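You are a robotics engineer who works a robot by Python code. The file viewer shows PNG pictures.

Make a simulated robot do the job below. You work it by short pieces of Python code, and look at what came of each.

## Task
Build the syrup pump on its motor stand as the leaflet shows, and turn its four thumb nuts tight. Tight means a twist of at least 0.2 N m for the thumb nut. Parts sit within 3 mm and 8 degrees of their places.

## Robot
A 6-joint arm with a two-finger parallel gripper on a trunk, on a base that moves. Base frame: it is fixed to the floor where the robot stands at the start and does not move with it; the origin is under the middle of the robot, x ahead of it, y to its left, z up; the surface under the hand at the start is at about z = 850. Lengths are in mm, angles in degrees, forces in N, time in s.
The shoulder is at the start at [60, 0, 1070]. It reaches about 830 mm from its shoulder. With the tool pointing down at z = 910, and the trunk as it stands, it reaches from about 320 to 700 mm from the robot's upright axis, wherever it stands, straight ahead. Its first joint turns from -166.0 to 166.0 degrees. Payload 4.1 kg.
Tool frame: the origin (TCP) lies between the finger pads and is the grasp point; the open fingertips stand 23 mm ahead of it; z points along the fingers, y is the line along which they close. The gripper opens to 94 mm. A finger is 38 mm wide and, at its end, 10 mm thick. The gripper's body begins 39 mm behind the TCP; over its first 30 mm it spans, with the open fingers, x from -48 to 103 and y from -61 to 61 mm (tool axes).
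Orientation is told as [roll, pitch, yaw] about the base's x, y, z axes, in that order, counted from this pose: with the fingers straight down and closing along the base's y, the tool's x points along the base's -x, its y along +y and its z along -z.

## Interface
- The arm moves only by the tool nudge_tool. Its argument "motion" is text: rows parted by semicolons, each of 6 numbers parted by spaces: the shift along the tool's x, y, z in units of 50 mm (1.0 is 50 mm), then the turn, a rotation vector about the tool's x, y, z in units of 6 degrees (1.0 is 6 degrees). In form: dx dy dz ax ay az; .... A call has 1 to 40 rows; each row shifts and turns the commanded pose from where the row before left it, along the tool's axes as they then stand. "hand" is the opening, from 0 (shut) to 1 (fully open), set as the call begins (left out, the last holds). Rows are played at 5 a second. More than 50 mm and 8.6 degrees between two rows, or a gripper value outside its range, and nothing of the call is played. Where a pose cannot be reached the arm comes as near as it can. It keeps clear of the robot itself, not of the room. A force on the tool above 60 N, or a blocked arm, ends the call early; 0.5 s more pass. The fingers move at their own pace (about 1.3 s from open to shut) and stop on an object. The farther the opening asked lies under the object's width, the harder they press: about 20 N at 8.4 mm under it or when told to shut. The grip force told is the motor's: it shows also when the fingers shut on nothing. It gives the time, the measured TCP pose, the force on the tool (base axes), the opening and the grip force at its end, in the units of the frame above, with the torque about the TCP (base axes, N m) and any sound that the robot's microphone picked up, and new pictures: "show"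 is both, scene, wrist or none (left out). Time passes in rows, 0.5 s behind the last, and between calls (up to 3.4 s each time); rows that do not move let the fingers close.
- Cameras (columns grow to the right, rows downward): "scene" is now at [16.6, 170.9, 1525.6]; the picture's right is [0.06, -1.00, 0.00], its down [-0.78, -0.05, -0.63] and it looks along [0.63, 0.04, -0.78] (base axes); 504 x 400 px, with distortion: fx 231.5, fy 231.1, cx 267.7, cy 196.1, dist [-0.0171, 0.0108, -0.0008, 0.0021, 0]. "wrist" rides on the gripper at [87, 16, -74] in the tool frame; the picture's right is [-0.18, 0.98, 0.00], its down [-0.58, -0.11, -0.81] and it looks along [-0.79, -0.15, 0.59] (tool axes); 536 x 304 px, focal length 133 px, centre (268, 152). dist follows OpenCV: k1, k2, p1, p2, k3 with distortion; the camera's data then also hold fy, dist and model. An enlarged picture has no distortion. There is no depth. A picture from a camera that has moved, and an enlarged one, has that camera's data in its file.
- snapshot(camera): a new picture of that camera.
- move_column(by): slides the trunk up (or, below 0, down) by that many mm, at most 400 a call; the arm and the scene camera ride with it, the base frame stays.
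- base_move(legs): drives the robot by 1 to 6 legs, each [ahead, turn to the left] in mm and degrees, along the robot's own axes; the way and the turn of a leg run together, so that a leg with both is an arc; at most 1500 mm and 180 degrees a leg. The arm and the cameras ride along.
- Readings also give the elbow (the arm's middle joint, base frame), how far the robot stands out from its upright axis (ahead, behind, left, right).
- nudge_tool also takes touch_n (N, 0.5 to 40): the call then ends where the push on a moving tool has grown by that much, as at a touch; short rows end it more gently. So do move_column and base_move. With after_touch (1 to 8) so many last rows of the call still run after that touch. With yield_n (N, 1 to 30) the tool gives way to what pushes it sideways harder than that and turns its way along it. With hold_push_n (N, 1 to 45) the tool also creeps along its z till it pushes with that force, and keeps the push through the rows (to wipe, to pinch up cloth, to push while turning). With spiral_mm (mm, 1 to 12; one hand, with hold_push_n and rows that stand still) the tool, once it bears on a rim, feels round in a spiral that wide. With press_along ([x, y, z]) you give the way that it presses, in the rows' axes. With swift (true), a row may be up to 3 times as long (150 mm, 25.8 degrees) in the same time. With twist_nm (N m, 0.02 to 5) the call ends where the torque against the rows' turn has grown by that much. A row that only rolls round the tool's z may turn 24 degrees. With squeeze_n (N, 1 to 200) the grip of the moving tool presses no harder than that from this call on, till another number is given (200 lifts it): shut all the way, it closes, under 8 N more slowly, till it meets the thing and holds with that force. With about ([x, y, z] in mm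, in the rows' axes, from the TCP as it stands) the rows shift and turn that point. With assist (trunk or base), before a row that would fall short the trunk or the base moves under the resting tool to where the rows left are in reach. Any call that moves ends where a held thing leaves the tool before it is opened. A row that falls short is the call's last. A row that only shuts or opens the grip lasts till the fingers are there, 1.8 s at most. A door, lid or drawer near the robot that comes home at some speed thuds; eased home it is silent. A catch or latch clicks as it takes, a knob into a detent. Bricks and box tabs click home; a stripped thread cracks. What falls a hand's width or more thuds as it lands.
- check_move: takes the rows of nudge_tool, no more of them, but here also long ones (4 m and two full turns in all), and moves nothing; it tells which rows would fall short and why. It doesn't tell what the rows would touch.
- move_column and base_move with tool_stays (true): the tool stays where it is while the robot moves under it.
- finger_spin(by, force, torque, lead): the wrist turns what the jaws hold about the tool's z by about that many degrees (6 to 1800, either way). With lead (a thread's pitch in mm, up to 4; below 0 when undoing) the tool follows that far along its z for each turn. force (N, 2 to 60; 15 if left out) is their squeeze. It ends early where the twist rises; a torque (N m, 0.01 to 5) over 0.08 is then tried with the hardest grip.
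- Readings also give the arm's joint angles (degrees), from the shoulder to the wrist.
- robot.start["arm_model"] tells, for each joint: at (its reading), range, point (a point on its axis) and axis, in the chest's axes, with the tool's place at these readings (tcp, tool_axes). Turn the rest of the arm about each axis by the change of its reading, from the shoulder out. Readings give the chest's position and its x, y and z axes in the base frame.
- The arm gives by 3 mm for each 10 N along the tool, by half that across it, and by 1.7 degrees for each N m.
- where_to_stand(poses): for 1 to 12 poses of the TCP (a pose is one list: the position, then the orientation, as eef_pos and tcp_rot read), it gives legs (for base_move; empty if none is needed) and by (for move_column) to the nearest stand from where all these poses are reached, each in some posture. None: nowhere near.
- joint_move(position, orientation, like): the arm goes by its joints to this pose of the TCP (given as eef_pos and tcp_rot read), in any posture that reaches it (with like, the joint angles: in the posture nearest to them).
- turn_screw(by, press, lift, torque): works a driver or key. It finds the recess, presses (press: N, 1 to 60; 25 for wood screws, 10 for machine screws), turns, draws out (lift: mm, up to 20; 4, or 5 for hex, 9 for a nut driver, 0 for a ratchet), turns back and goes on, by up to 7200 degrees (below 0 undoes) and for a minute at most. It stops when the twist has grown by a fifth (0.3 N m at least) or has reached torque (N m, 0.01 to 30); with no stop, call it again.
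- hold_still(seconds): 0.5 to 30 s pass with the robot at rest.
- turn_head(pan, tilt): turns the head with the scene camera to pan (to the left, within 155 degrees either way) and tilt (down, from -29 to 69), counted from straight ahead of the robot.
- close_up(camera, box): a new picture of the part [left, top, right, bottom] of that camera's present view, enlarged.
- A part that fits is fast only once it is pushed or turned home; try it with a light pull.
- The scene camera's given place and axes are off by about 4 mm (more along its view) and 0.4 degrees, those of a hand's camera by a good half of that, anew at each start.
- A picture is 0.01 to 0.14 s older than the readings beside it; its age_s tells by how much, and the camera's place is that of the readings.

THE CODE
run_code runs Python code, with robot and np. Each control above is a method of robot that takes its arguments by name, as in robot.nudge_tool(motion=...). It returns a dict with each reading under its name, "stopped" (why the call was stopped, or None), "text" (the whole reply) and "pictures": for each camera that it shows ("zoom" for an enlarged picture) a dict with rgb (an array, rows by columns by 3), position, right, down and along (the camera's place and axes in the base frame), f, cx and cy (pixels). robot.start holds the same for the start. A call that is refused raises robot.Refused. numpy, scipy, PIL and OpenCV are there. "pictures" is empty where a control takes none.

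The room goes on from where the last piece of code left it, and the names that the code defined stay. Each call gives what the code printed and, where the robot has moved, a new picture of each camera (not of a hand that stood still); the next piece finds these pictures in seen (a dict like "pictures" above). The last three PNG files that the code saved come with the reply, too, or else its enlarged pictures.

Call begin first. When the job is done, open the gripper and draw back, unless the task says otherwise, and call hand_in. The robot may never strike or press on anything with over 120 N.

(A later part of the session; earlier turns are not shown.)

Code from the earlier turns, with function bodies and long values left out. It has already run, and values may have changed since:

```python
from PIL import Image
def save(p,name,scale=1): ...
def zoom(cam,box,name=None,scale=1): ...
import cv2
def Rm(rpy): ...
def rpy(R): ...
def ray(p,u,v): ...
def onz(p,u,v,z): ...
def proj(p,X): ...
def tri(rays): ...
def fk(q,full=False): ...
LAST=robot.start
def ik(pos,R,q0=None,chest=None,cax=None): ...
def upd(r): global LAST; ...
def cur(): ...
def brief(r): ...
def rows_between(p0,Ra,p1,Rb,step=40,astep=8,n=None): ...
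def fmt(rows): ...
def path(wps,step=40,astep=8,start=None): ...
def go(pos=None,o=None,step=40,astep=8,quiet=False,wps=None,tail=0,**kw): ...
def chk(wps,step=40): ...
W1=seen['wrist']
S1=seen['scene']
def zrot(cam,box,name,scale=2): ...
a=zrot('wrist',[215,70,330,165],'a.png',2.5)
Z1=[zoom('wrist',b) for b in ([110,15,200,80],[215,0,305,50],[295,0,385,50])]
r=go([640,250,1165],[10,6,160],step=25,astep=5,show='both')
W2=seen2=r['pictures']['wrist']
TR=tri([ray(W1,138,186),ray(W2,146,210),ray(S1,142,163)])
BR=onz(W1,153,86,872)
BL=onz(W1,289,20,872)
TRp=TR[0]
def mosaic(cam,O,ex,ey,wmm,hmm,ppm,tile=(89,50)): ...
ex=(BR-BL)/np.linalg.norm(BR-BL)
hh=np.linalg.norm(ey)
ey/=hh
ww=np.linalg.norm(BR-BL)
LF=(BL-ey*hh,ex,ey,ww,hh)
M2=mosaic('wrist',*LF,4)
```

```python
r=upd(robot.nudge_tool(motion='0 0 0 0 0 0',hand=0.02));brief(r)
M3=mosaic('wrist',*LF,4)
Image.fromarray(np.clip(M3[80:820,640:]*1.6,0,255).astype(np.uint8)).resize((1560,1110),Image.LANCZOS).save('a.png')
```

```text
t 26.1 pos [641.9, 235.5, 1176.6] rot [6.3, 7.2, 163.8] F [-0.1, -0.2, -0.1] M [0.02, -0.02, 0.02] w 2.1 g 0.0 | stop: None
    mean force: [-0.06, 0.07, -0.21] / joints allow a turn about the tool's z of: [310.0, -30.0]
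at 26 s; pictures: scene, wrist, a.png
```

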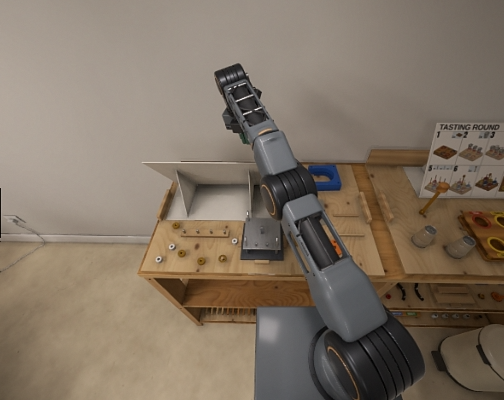

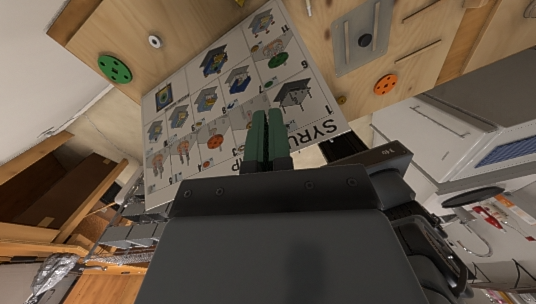

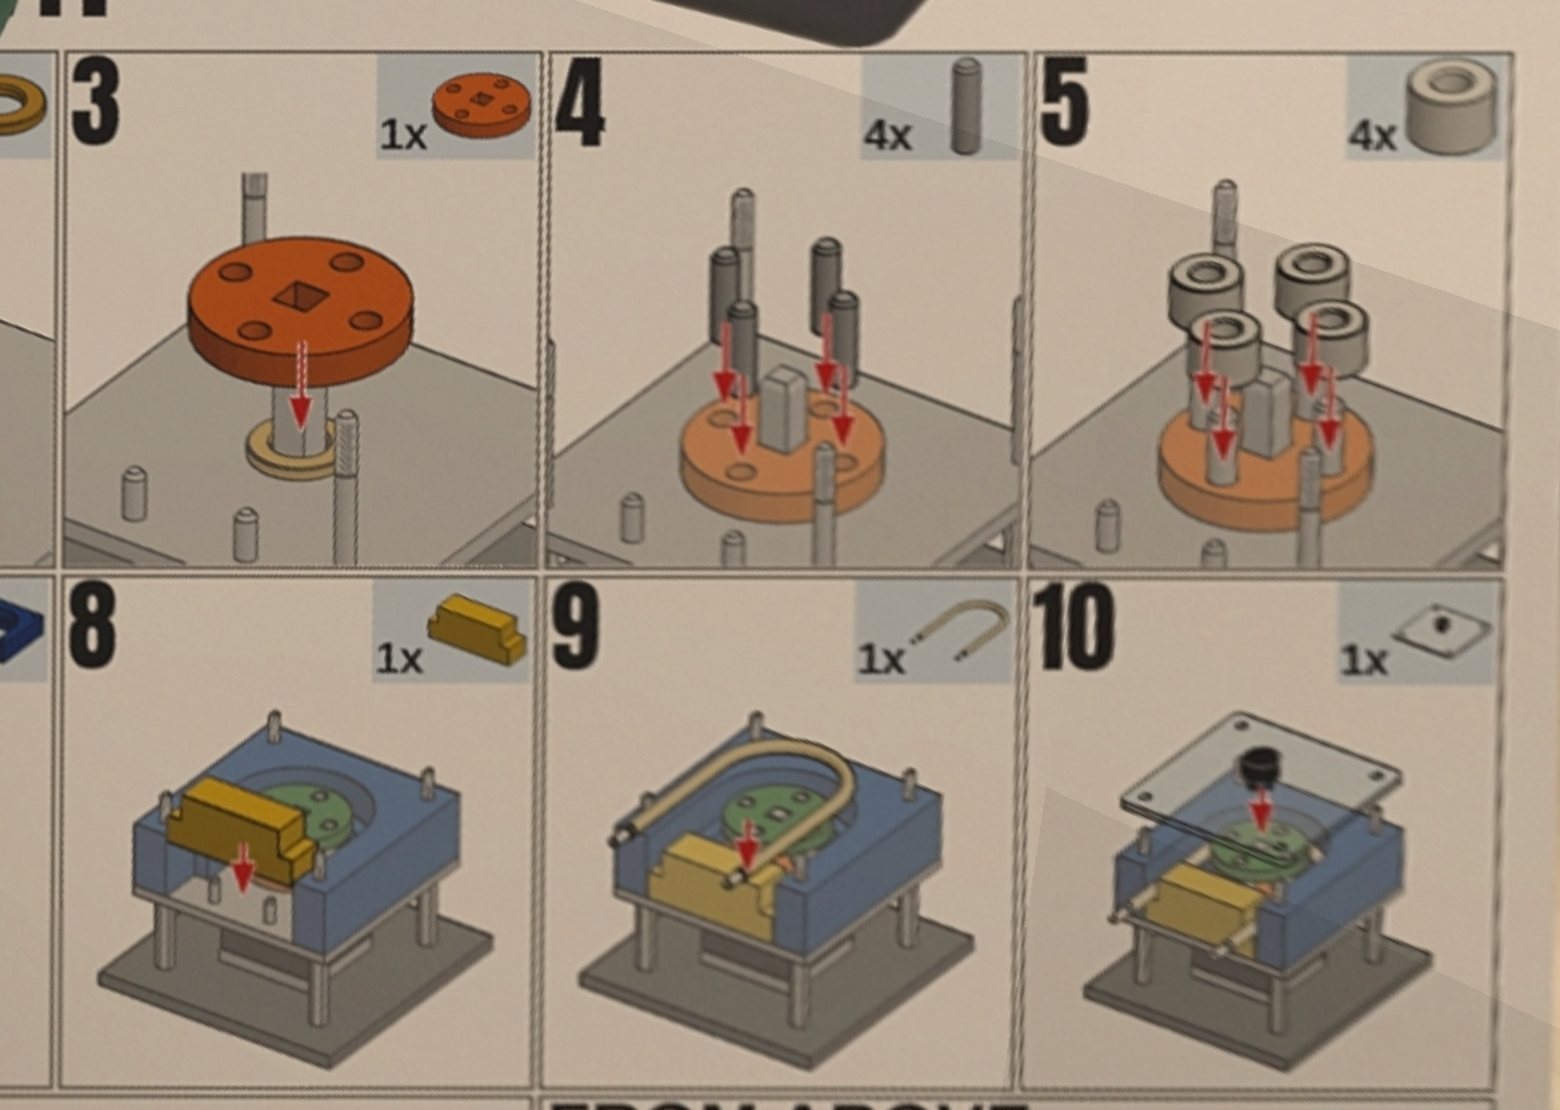

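```python
r=go(wps=[([600,170,1240],[0,5,160]),([470,60,1260],[0,0,100]),([380,0,1260],[0,0,0])],step=35,astep=8,hand=1.0)
print(r['text'])
ims=[];PS=[]
for pan,tilt in [(0,69),(60,60),(110,55),(155,55),(-155,55),(45,45)]:
    r=upd(robot.turn_head(pan=pan,tilt=tilt));ims.append(r['pictures']['scene']['rgb']);PS.append(r['pictures']['scene'])
Image.fromarray(np.vstack([np.hstack(ims[:3]),np.hstack(ims[3:])])).save('a.png')
```

```text
t 31.6 pos [380.4, 0.8, 1260.9] rot [-0.1, 0.0, -0.5] F [1.2, -0.5, 0.4] M [0.0, -0.01, 0.05] w 94.0 g 0.0 | stop: None
    joints allow a turn about the tool's z of: [170.0, -170.0]
time: 31.6
eef_pos: [380.4, 0.8, 1260.9]
tcp_rot: [-0.1, 0.0, -0.5]
wrist_force: [1.2, -0.5, 0.4]
moment: [0.0, -0.01, 0.05]
gripper_width: 94.0
grasp_force: 0.0
joint angles: [-0.1, -9.5, 0.0, 111.7, -0.1, 77.9, 0.5]
elbow: [45.4, 2.4, 1474.5]
joints allow a turn about the tool's z of: [170.0, -170.0]
trunk travel left (down, up): [-590.0, 0.0]
robot x, y, heading: [-0.4, -0.2, 0.2]
stands out: [429.0, 255.0, 276.0, 268.0]
chest position: [-0.3, -0.7, 1160.3]
chest axes: [[1.0, 0.0, 0.0001], [0.0, 1.0, -0.0001], [-0.0001, 0.0001, 1.0]]
head pan, tilt: [0.0, 50.0]
at 46 s; pictures: scene, wrist, a.png
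```

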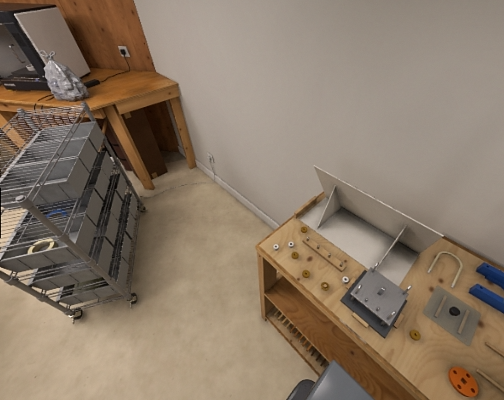

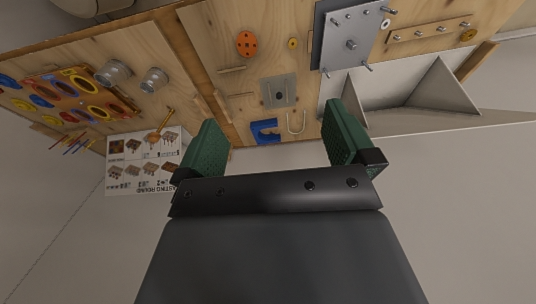

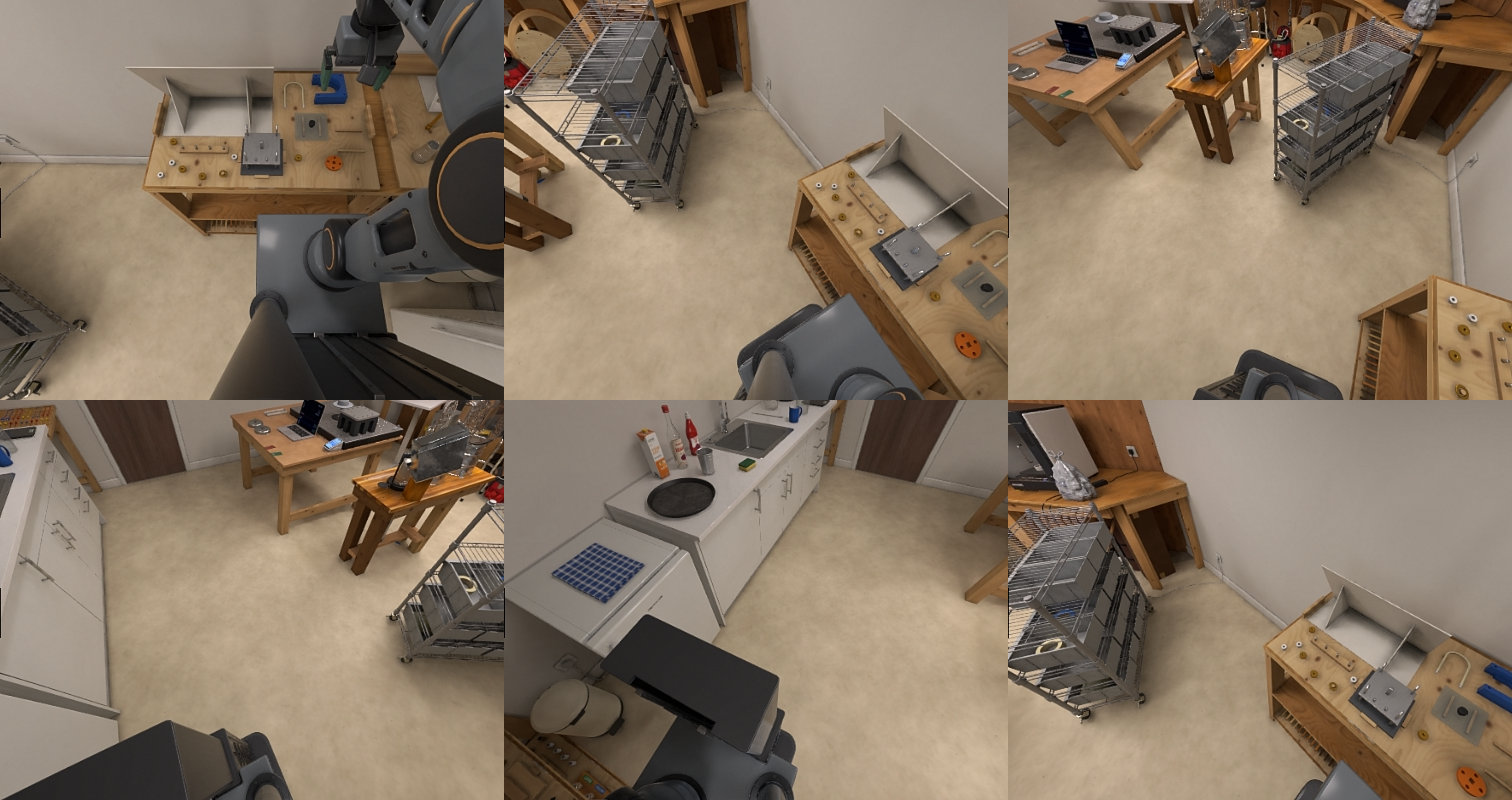

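```python
def topmap(P,x0,x1,y0,y1,z,ppm):
    # picture: up = +x, left = +y
    gy,gx=np.meshgrid(np.arange(y1,y0,-1/ppm),np.arange(x1,x0,-1/ppm))
    X=np.stack([gx,gy,np.full_like(gx,z)],-1).reshape(-1,3)
    uv=proj(P,X).astype(np.float32); fr=((X-P['position'])@P['along'])/np.linalg.norm(X-P['position'],axis=1)>0.35
    uv[~fr]=-10
    return cv2.remap(P['rgb'],uv[:,0].reshape(gx.shape),uv[:,1].reshape(gx.shape),cv2.INTER_CUBIC)
def grid(im,x1,y1,ppm,st,col=(255,0,0)):
    im=im.copy();H,Wd=im.shape[:2];ov=im.copy()
    for x in np.arange(np.floor(x1/st)*st,x1-H/ppm,-st):
        v=int(round((x1-x)*ppm));cv2.line(ov,(0,v),(Wd,v),col,1);cv2.putText(im,'%d'%x,(2,v-2),0,.4,(255,255,0),1);cv2.putText(ov,'%d'%x,(2,v-2),0,.4,(255,255,0),1)
    for y in np.arange(np.floor(y1/st)*st,y1-Wd/ppm,-st):
        u=int(round((y1-y)*ppm));cv2.line(ov,(u,0),(u,H),col,1);cv2.putText(im,'%d'%y,(u+2,12),0,.4,(255,255,0),1);cv2.putText(ov,'%d'%y,(u+2,12),0,.4,(255,255,0),1)
    return cv2.addWeighted(im,.6,ov,.4,0)
a=grid(topmap(PS[1],-900,1100,-400,2200,0,.3),1100,2200,.3,200);b=grid(topmap(PS[2],-900,1100,-400,2200,0,.3),1100,2200,.3,200)
Image.fromarray(np.hstack([a,b])).save('a.png')
print('bench corner',onz(PS[0],143,186,850),onz(PS[1],798-504,179,850),onz(PS[2],1437-1008,277,850))
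print('plate corner',tri([ray(PS[0],258,215),ray(PS[1],850-504,295)]))
print('trolley top',tri([ray(PS[5],13,206),ray(PS[2],1323-1008,85)]))
for poses in ([[790,540,880,0,0,-90],[780,410,880,0,0,-90],[780,210,880,0,0,-90]],[[780,210,880,0,0,-90]],[[790,540,880,0,0,-90],[780,410,880,0,0,-90]]):
    print(robot.where_to_stand(poses=poses)['text'])
```

```text
bench corner [324.9  607.97 850.  ] [318.85 616.29 850.  ] [331.6  610.91 850.  ]
plate corner (array([ 170.75,  191.86, 1008.59]), [0.68, 0.68])
trolley top (array([-191.77, 1000.18, 1177.73]), [6.55, 6.55])
legs: None
by: None
legs: None
by: None
legs: [[0.0, 56.3], [1081.7, 0.0], [0.0, -56.3]]
by: 0.0
at 46 s; pictures: scene, wrist, a.png
```

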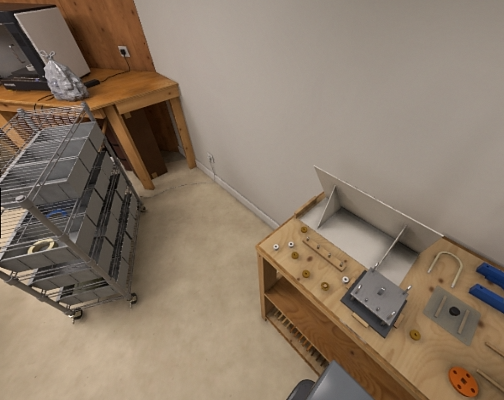

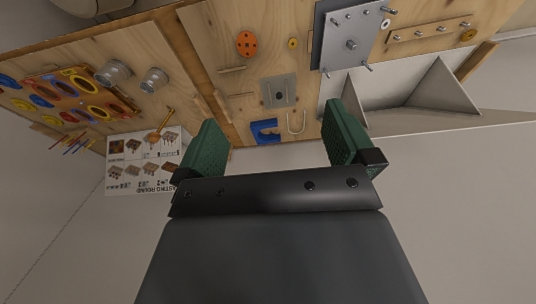

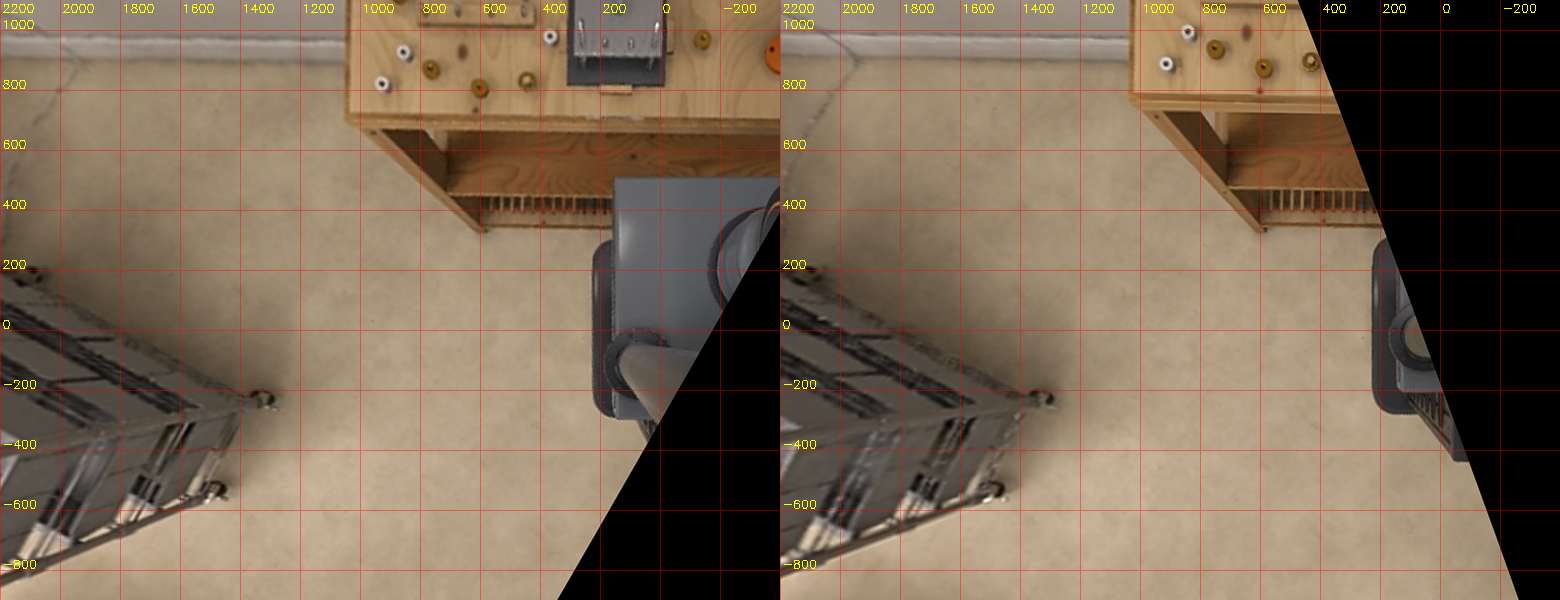

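```python
r=upd(robot.turn_head(pan=10,tilt=58))
def benchmap(cam,x0,x1,y0,y1,z,ppm,st=50,tile=None):
    tile=tile or ((84,66) if cam=='scene' else (89,50))
    m=mosaic(cam,np.array([x1,y1,z],float),np.array([0,-1.,0]),np.array([-1.,0,0]),y1-y0,x1-x0,ppm,tile)
    return grid(m,x1,y1,ppm,st) if st else m
Image.fromarray(benchmap('scene',300,900,-270,630,862,1.7)).save('a.png')
z=Z1[1]
for u,v in [(289,156),(243,220),(312,181),(262,245)]: print(onz(z,535-u,303-v,862),onz(z,535-u,303-v,885))
print(ik([300,0,1260],Rm([0,0,0])))
```

```text
[737.44 219.57 862.  ] [736.68 217.54 885.  ]
[747.32 196.28 862.  ] [746.04 195.5  885.  ]
[746.91 225.09 862.  ] [745.64 222.77 885.  ]
[755.76 200.53 862.  ] [754.02 199.53 885.  ]
(array([ -0.17, -24.78,   0.  , 124.63,   0.01,  80.14,   0.17]), 0.0)
at 47 s; pictures: scene, wrist, a.png
```

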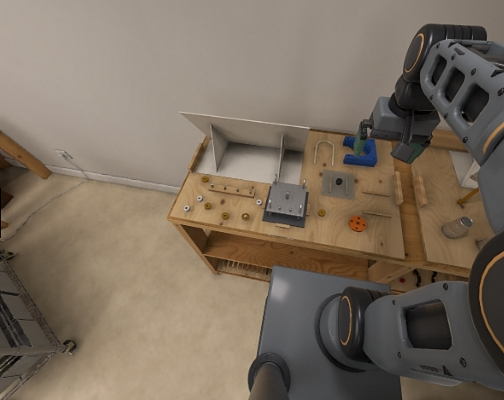

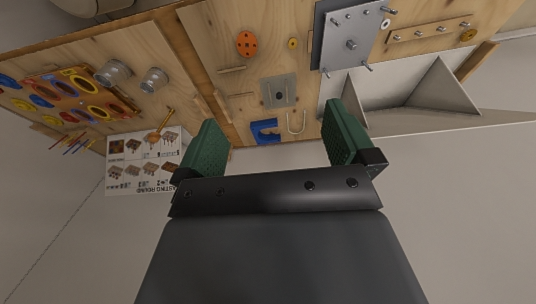

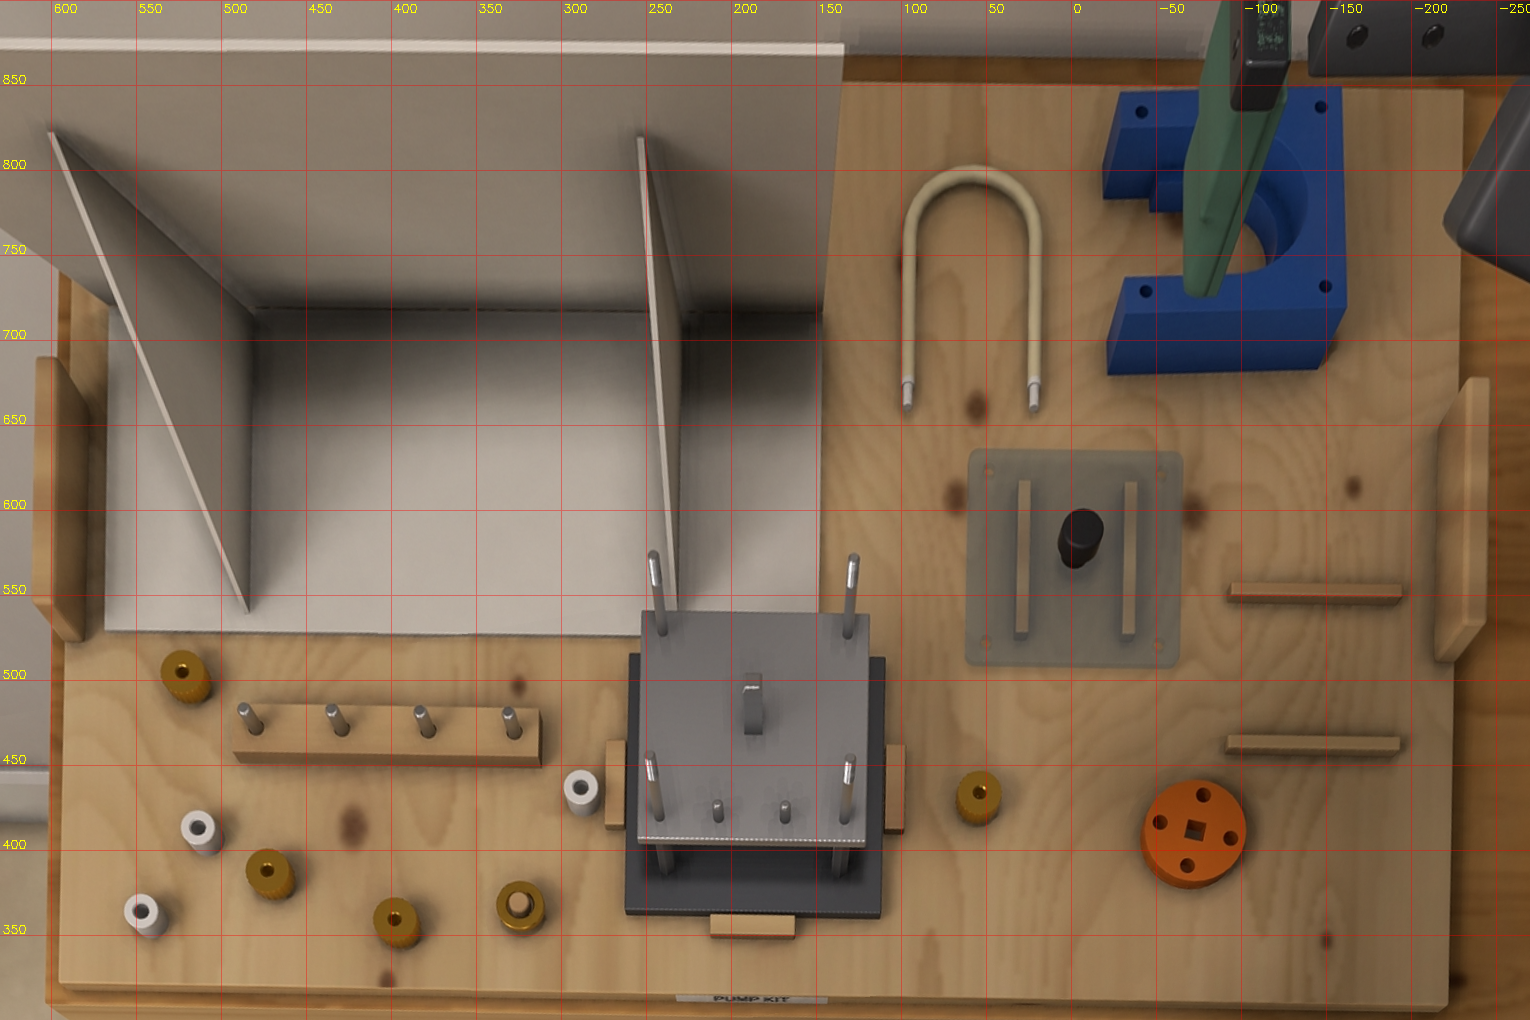

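```python
r=go([300,0,1260],[0,0,0]);print(r['stands out'])
upd(robot.turn_head(pan=0,tilt=55))
def base(legs,**kw):
    r=upd(robot.base_move(legs=legs,**kw));brief(r);print('base',r['robot x, y, heading'],r['stands out']);return r
r=base([[-120,0],[0,82],[900,0]])
```

```text
t 48.0 pos [301.3, -1.3, 1259.0] rot [0.3, -0.2, 0.2] F [0.7, 0.2, 0.8] M [0.0, 0.02, 0.0] w 94.0 g 0.1 | stop: None
    joints allow a turn about the tool's z of: [170.0, -170.0]
[349.0, 255.0, 289.0, 268.0]
t 58.3 pos [39.3, 1195.6, 1259.2] rot [0.3, -0.1, 82.6] F [0.3, -0.4, 0.3] M [0.02, -0.03, 0.02] w 94.0 g 0.1 | stop: None
base [-0.9, 899.2, 82.4] [348.0, 255.0, 276.0, 268.0]
at 58 s; pictures: scene, wrist
```

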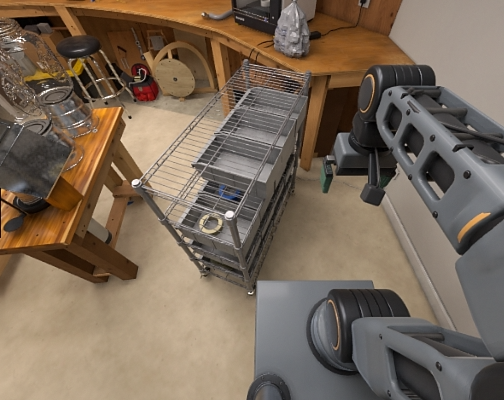

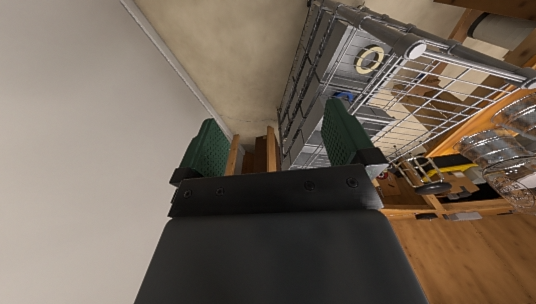

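```python
r=base([[0,-39.2],[650,0],[0,-103.2]])
r=upd(robot.turn_head(pan=10,tilt=62));P=r['pictures']['scene']
Image.fromarray(grid(topmap(P,200,1100,400,1700,0,.7),1100,1700,.7,100)).save('a.png')
```

```text
t 67.9 pos [619.8, 1079.6, 1260.2] rot [0.3, -0.1, -60.4] F [0.2, 0.0, 0.3] M [0.03, -0.02, 0.0] w 94.0 g 0.0 | stop: None
base [473.1, 1340.9, -61.0] [349.0, 263.0, 276.0, 268.0]
at 69 s; pictures: scene, wrist, a.png
```

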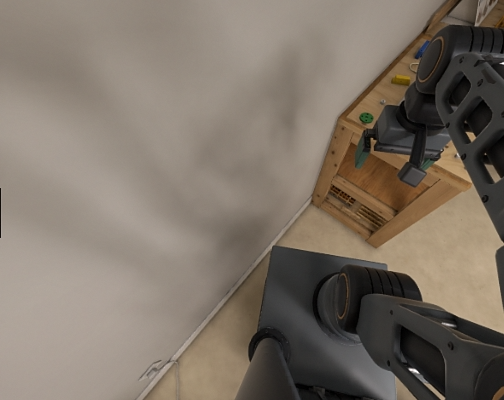

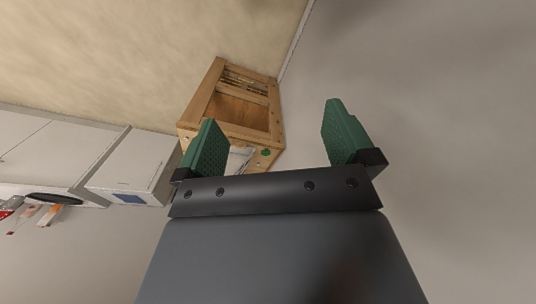

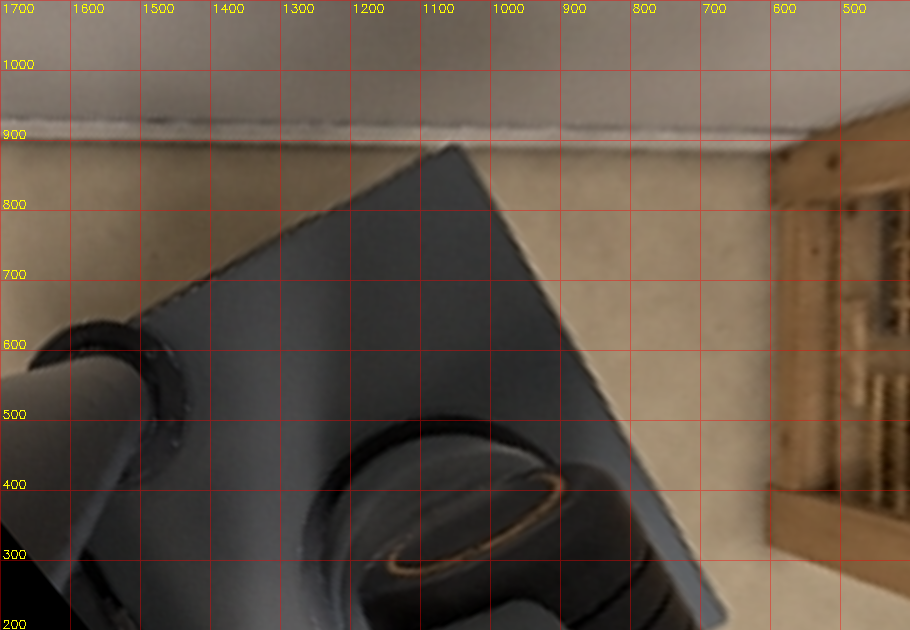

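```python
upd(robot.turn_head(pan=0,tilt=55))
r=base([[95,0],[283,-29]])
```

```text
t 72.9 pos [594.0, 689.1, 1259.2] rot [0.3, -0.1, -89.3] F [-0.5, -0.6, -0.4] M [-0.08, -0.02, 0.0] w 94.0 g 0.1 | stop: None
base [587.8, 991.2, -89.9] [348.0, 260.0, 277.0, 268.0]
at 73 s; pictures: scene, wrist
```

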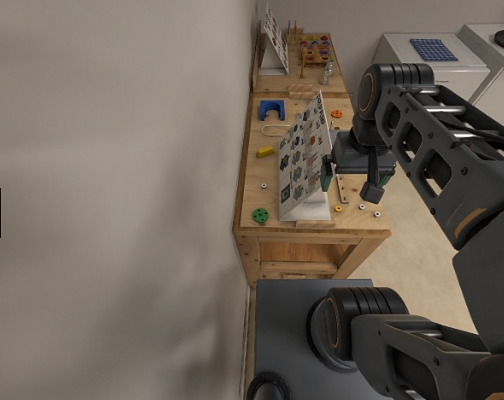

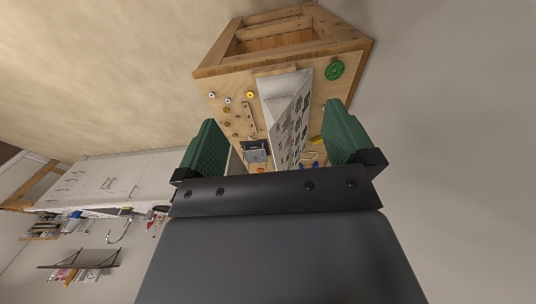

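```python
r=base([[105,0]])
Image.fromarray(benchmap('scene',560,900,100,630,862,2.5)).save('a.png')
```

```text
t 74.5 pos [593.9, 582.7, 1259.0] rot [0.3, -0.1, -89.3] F [-0.3, -0.4, 0.3] M [0.0, -0.02, 0.01] w 94.0 g 0.0 | stop: None
base [591.3, 880.0, -89.8] [349.0, 259.0, 276.0, 268.0]
at 74 s; pictures: scene, wrist, a.png
```

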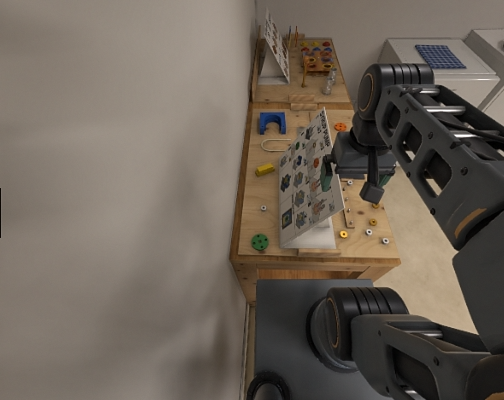

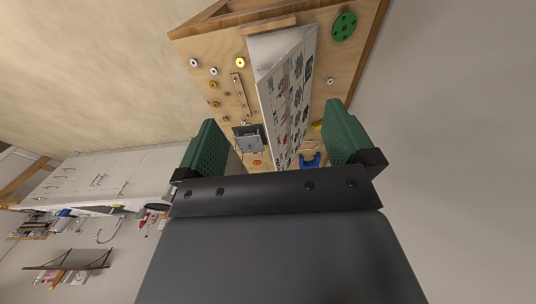

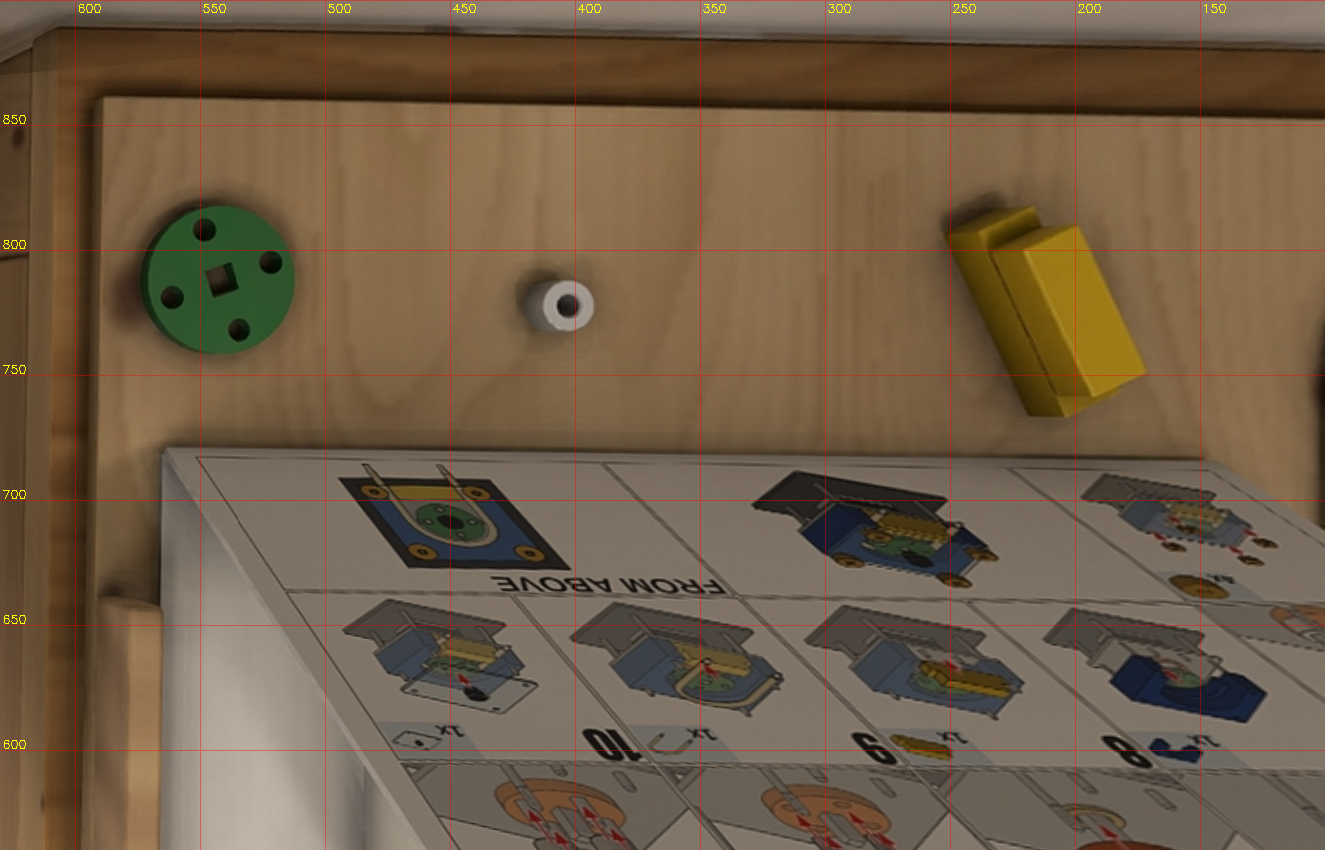

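```python
r=go(wps=[([700,520,1259],[0,0,-90]),([778,440,1200],[0,0,-90])],hand=0.5)
r=upd(robot.move_column(by=-90));brief(r)
r=go([778,410,980],[0,0,-90],step=30,show='both')
Wa=r['pictures']['wrist']
zoom('scene',[200,130,330,260],'a.png',2)
```

```text
t 76.5 pos [778.2, 441.0, 1199.5] rot [-0.1, 0.0, -89.8] F [0.4, 0.4, -0.9] M [-0.02, 0.01, 0.02] w 47.4 g 0.0 | stop: None
    joints allow a turn about the tool's z of: [140.0, -190.0]
t 78.1 pos [779.0, 439.3, 1109.7] rot [0.0, -0.1, -89.8] F [0.4, 0.5, -0.4] M [0.04, 0.0, -0.02] w 47.4 g 0.1 | stop: None
t 79.6 pos [777.7, 410.8, 979.2] rot [0.0, 0.2, -90.3] F [-0.4, -0.3, 0.2] M [-0.02, 0.01, -0.01] w 47.4 g 0.1 | stop: None
    joints allow a turn about the tool's z of: [140.0, -190.0]
at 80 s; pictures: scene, wrist, a.png
```

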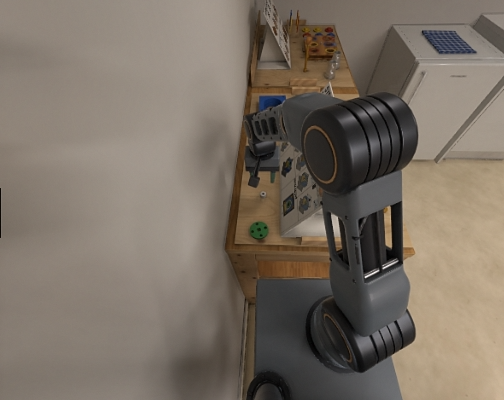

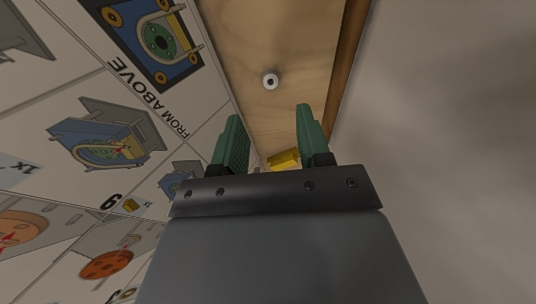

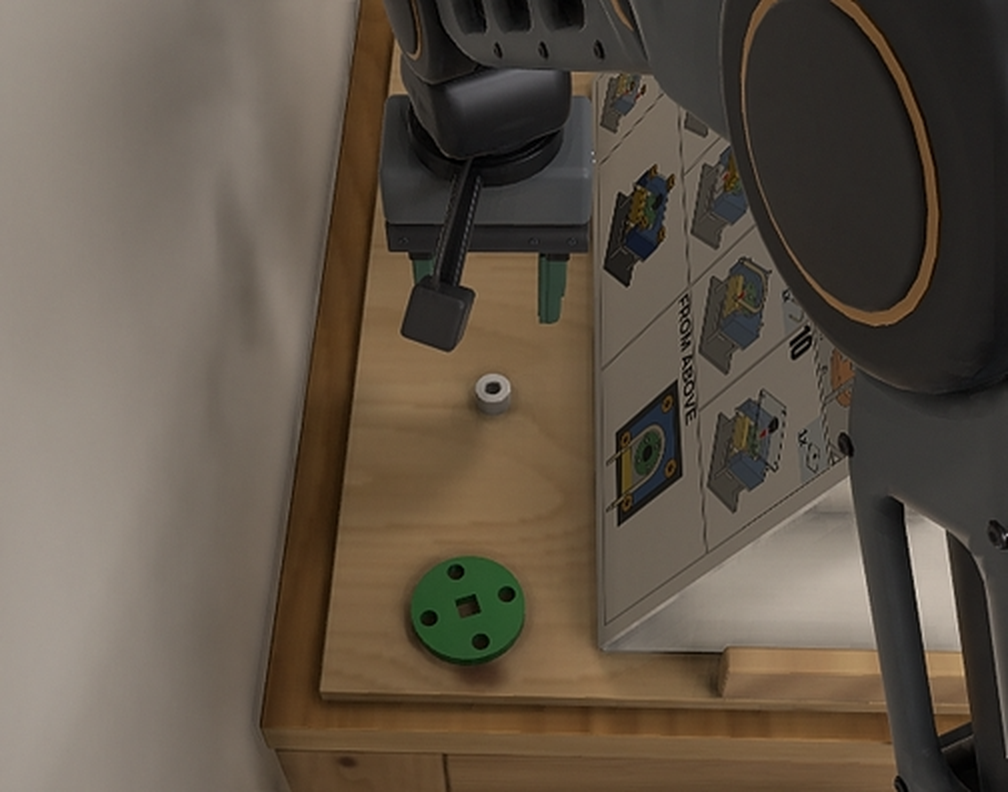

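```python
def zat(cam,X,w=None,P=None):
    P=P or robot.snapshot(camera=cam)['pictures'][cam]
    H,Wd=P['rgb'].shape[:2]; w=w or Wd/6; h=w*H/Wd
    u,v=proj(P,X); l=float(np.clip(u-w/2,0,Wd-w));t=float(np.clip(v-h/2,0,H-h))
    z=zoom(cam,[int(round(l)),int(round(t)),int(round(l)+round(w)),int(round(t)+round(h))])
    z['tcp']=np.array(LAST['eef_pos']);z['R']=Rm(LAST['tcp_rot']);z['cam']=cam
    return z
Zr=[zat('wrist',[778,410,868]),zat('scene',[778,410,868])]
r=go([790,465,900],[0,0,-90],hand=0.0,squeeze_n=10)
r=go([790,465,865],[0,0,-90],step=1.5,touch_n=3)
r=upd(robot.hold_still(seconds=0.6));brief(r)
r=go([778,410,930],[0,0,-90],wps=[([790,465,930],None),([778,410,930],[0,0,-90])],hand=0.45)
Zr+=[zat('wrist',[778,410,868])]
Image.fromarray(np.vstack([Zr[0]['rgb'],Zr[2]['rgb']])).save('a.png');save(Zr[1],'b.png')
```

```text
t 81.1 pos [789.7, 465.8, 901.7] rot [0.1, 0.1, -90.0] F [-0.1, 0.5, 0.0] M [-0.01, 0.0, -0.02] w 17.1 g 0.1 | stop: None
    joints allow a turn about the tool's z of: [140.0, -200.0]
t 84.1 pos [788.9, 464.8, 884.8] rot [0.1, 0.0, -90.0] F [-0.5, 0.2, 0.2] M [0.02, 0.02, 0.0] w 0.5 g 0.0 | stop: stopped in row 12: the force on the tool changed by as much as was asked; the commanded pose now lies on the row's line, as far along as the tool got
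    joints allow a turn about the tool's z of: [140.0, -200.0] / stopped in row 12: the force on the tool changed by as much as was asked; the commanded pose now lies on the row's line, as far along as the tool got
t 84.7 pos [788.9, 464.8, 884.8] rot [0.1, 0.0, -90.0] F [0.0, -0.2, -0.7] M [-0.03, 0.01, 0.06] w 0.2 g 0.1 | stop: None
    mean force: [-0.25, -0.67, 0.21]
t 86.1 pos [777.5, 409.3, 928.4] rot [0.1, 0.0, -90.0] F [-0.8, -0.7, 0.3] M [0.03, 0.03, -0.01] w 42.8 g 0.1 | stop: None
    joints allow a turn about the tool's z of: [140.0, -190.0]
at 86 s; pictures: scene, wrist, a.png, b.png
```

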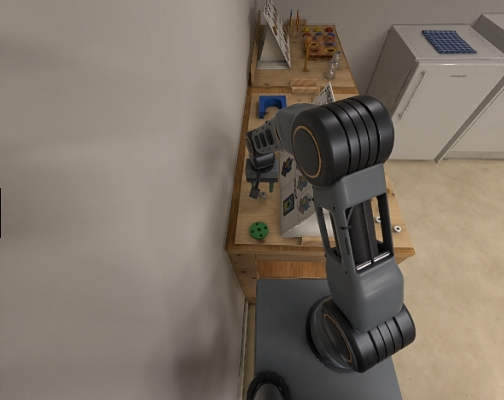

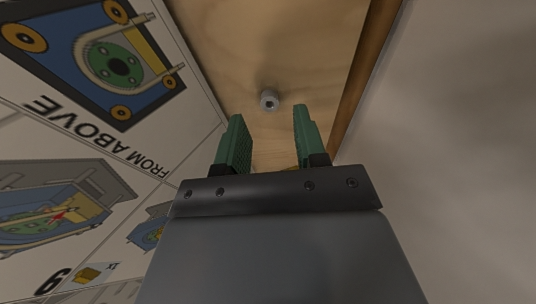

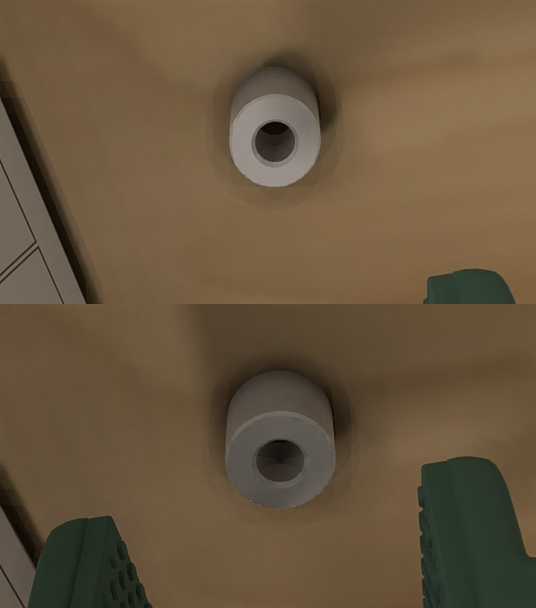

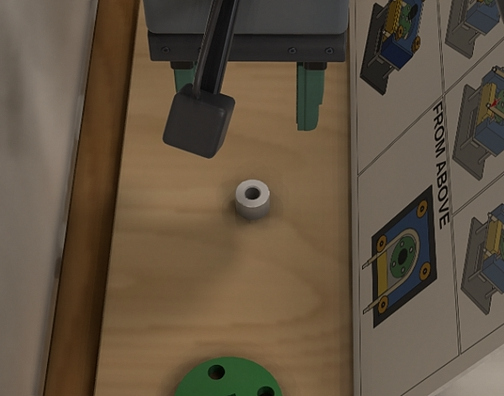

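```python
print(tri([ray(Zr[0],274.5,140.5),ray(Zr[2],280,459.5-304)]))
print(tri([ray(Zr[0],274.5,140.5),ray(Zr[1],252.5,192.5),ray(Zr[2],280,459.5-304)]))
for z in (Zr[0],Zr[2]):
    R=z['R'];print(R.T@(z['position']-z['tcp']),R.T@z['right'],R.T@z['down'],R.T@z['along'],z['f'],z['cx'],z['cy'])
np.set_printoptions(precision=4)
print(Zr[0]['along'],Zr[0]['right']);np.set_printoptions(precision=2)
r=go([790,465,895],[0,0,-90],hand=0.1,tail=3)
r=go([790,465,865],[0,0,-90],step=1,touch_n=4)
r=go(wps=[([790,465,930],None),([778,410,930],[0,0,-90])],hand=0.45)
```

```text
(array([781.15, 419.05, 884.28]), [0.39, 0.39])
(array([779.6 , 415.54, 879.6 ]), [1.46, 2.65, 1.43])
[ 88.84  14.84 -74.29] [-0.18  0.98 -0.  ] [-0.58 -0.11 -0.81] [-0.79 -0.15  0.59] 790.6 259.1 560.3
[ 89.3   17.03 -75.97] [-0.18  0.98 -0.  ] [-0.58 -0.11 -0.81] [-0.79 -0.15  0.59] 790.6 271.0 441.1
[-0.1526 -0.7894 -0.5945] [ 0.9818 -0.1897 -0.0002]
t 87.6 pos [791.0, 466.3, 897.3] rot [-0.1, -0.3, -90.0] F [-0.5, 0.2, 0.5] M [0.01, -0.02, -0.03] w 17.5 g 0.0 | stop: None
    mean force: [0.06, 0.05, -0.17] / joints allow a turn about the tool's z of: [140.0, -200.0]
t 91.1 pos [790.9, 465.3, 886.7] rot [0.0, 0.2, -90.1] F [-0.4, 1.0, 1.0] M [0.04, 0.02, 0.0] w 9.0 g 0.1 | stop: stopped in row 15: the force on the tool changed by as much as was asked; the commanded pose now lies on the row's line, as far along as the tool got
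    joints allow a turn about the tool's z of: [140.0, -200.0] / stopped in row 15: the force on the tool changed by as much as was asked; the commanded pose now lies on the row's line, as far along as the tool got
t 92.4 pos [777.3, 410.2, 928.6] rot [0.0, -0.1, -90.0] F [-0.4, -0.8, -0.2] M [0.01, -0.01, 0.0] w 41.9 g 0.1 | stop: None
    joints allow a turn about the tool's z of: [140.0, -190.0]
at 92 s; pictures: scene, wrist
```

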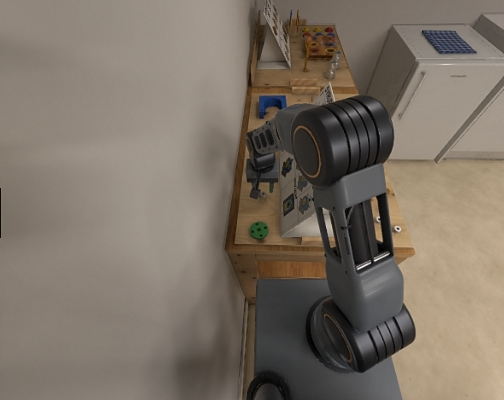

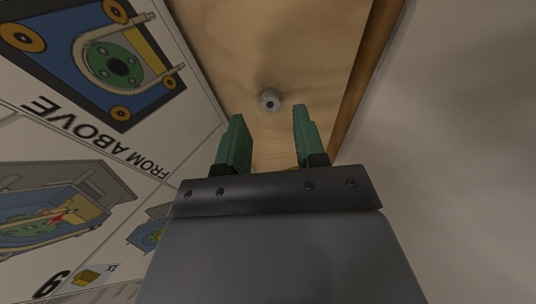

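```python
log=[]
for i,m in enumerate(['0 0 0 0 0 0']+['0 0 -0.02 0 0 0']*4+['0.02 0 0 0 0 0']*3+['0 0.02 0 0 0 0']*3):
    r=upd(robot.nudge_tool(motion=m,show='wrist'));p=r['pictures']['wrist']
    z=zoom('wrist',[225,75,314,125])
    g=z['rgb'].astype(float).mean(2)
    log.append((r['eef_pos'],p['position'],r['joint angles'],r['chest position'],z))
    P,RR=fk(r['joint angles'])
    print(m,r['eef_pos'],r['tcp_rot'],p['position'],z['position'],P,r['chest position'],r['joint angles'])
g0=cv2.cvtColor(log[0][4]['rgb'],cv2.COLOR_RGB2GRAY).astype(np.float32)
for l in log:
    g=cv2.cvtColor(l[4]['rgb'],cv2.COLOR_RGB2GRAY).astype(np.float32)
    T=g0[110:200,225:315];res=cv2.matchTemplate(g,T,cv2.TM_CCOEFF_NORMED);_,mx,_,loc=cv2.minMaxLoc(res)
    x,y=loc;dx=.5*(res[y,x-1]-res[y,x+1])/(res[y,x-1]-2*res[y,x]+res[y,x+1]);dy=.5*(res[y-1,x]-res[y+1,x])/(res[y-1,x]-2*res[y,x]+res[y+1,x])
    print(round(x+dx,1),round(y+dy,1),round(mx,2),onz(l[4],x+dx+45,y+dy+45,878))
```

```text
0 0 0 0 0 0 [777.3, 410.2, 928.5] [0.0, -0.2, -89.9] [ 793.4  499.3 1001.6] [ 793.4  499.3 1001.6] [ 473.25  181.95 -141.68] [592.7, 882.7, 1069.6] [-23.8, 30.5, 0.0, 105.1, -0.1, 44.3, 24.2]
0 0 -0.02 0 0 0 [777.8, 410.7, 928.6] [0.0, -0.2, -89.9] [ 793.   499.1 1002.9] [ 793.   499.1 1002.9] [ 473.42  182.02 -140.11] [592.7, 882.9, 1069.6] [-23.8, 30.3, 0.0, 105.1, -0.1, 44.4, 24.2]
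0 0 -0.02 0 0 0 [776.5, 411.3, 930.6] [0.0, -0.2, -90.0] [ 793.9  498.8 1003.9] [ 793.9  498.8 1003.9] [ 473.98  182.27 -138.86] [592.7, 882.8, 1069.6] [-23.8, 30.2, 0.0, 105.0, -0.1, 44.5, 24.2]
0 0 -0.02 0 0 0 [776.8, 410.1, 931.7] [0.0, -0.2, -90.0] [ 793.5  497.7 1004.4] [ 793.5  497.7 1004.4] [ 473.64  182.12 -138.07] [592.7, 882.8, 1069.6] [-23.8, 30.1, 0.0, 105.0, -0.1, 44.7, 24.3]
0 0 -0.02 0 0 0 [778.4, 410.8, 932.7] [0.0, -0.2, -90.0] [ 793.6  498.3 1006.5] [ 793.6  498.3 1006.5] [ 473.92  182.24 -136.82] [592.7, 882.8, 1069.6] [-23.8, 30.0, 0.0, 104.9, -0.1, 44.9, 24.3]
0.02 0 0 0 0 0 [778.4, 411.0, 933.0] [0.0, -0.2, -90.0] [ 794.2  498.9 1006.5] [ 794.2  498.9 1006.5] [ 472.86  182.63 -136.96] [592.7, 882.9, 1069.6] [-23.9, 29.9, 0.0, 105.1, -0.1, 44.8, 24.3]
0.02 0 0 0 0 0 [778.5, 412.8, 932.1] [0.0, -0.2, -89.9] [ 793.8  500.7 1006.8] [ 793.8  500.7 1006.8] [ 471.79  183.02 -137.09] [592.7, 882.9, 1069.6] [-24.0, 29.8, 0.0, 105.3, -0.1, 44.7, 24.4]
0.02 0 0 0 0 0 [778.2, 414.0, 932.0] [0.0, -0.2, -90.0] [ 794.   502.2 1005.4] [ 794.   502.2 1005.4] [ 470.43  182.41 -137.69] [592.7, 882.9, 1069.6] [-24.0, 29.7, 0.0, 105.6, -0.1, 44.6, 24.5]
0 0.02 0 0 0 0 [778.2, 414.0, 932.0] [0.0, -0.2, -89.9] [ 794.   502.2 1005.4] [ 794.   502.2 1005.4] [ 470.43  182.41 -137.69] [592.7, 882.8, 1069.6] [-24.0, 29.7, 0.0, 105.6, -0.1, 44.6, 24.5]
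0 0.02 0 0 0 0 [779.0, 413.6, 931.8] [0.0, -0.2, -90.0] [ 795.2  501.4 1006.2] [ 795.2  501.4 1006.2] [ 470.81  184.31 -137.55] [592.7, 882.8, 1069.6] [-24.2, 29.8, 0.0, 105.4, -0.1, 44.6, 24.7]
0 0.02 0 0 0 0 [782.5, 412.9, 930.5] [0.0, -0.2, -90.0] [ 796.9  501.5 1006.3] [ 796.9  501.5 1006.3] [ 470.91  186.07 -137.42] [592.8, 882.8, 1069.6] [-24.4, 29.9, 0.0, 105.2, -0.1, 44.7, 24.8]
225.0 110.0 1.0 [780.74 421.05 878.  ]
224.2 107.7 0.99 [780.24 420.25 878.  ]
223.2 103.8 0.99 [780.9 420.1 878. ]
222.3 100.2 0.99 [780.55 419.5  878.  ]
221.4 96.9 0.99 [780.16 419.28 878.  ]
221.8 102.3 0.99 [780.72 419.21 878.  ]
222.4 108.1 0.98 [780.38 419.63 878.  ]
222.6 113.5 0.97 [780.42 420.71 878.  ]
222.2 113.3 0.97 [780.36 420.77 878.  ]
213.1 114.6 0.98 [779.76 419.59 878.  ]
206.3 115.9 0.97 [780.43 419.87 878.  ]
at 97 s; pictures: scene, wrist, 156_zoom.png, 158_zoom.png, 160_zoom.png
```

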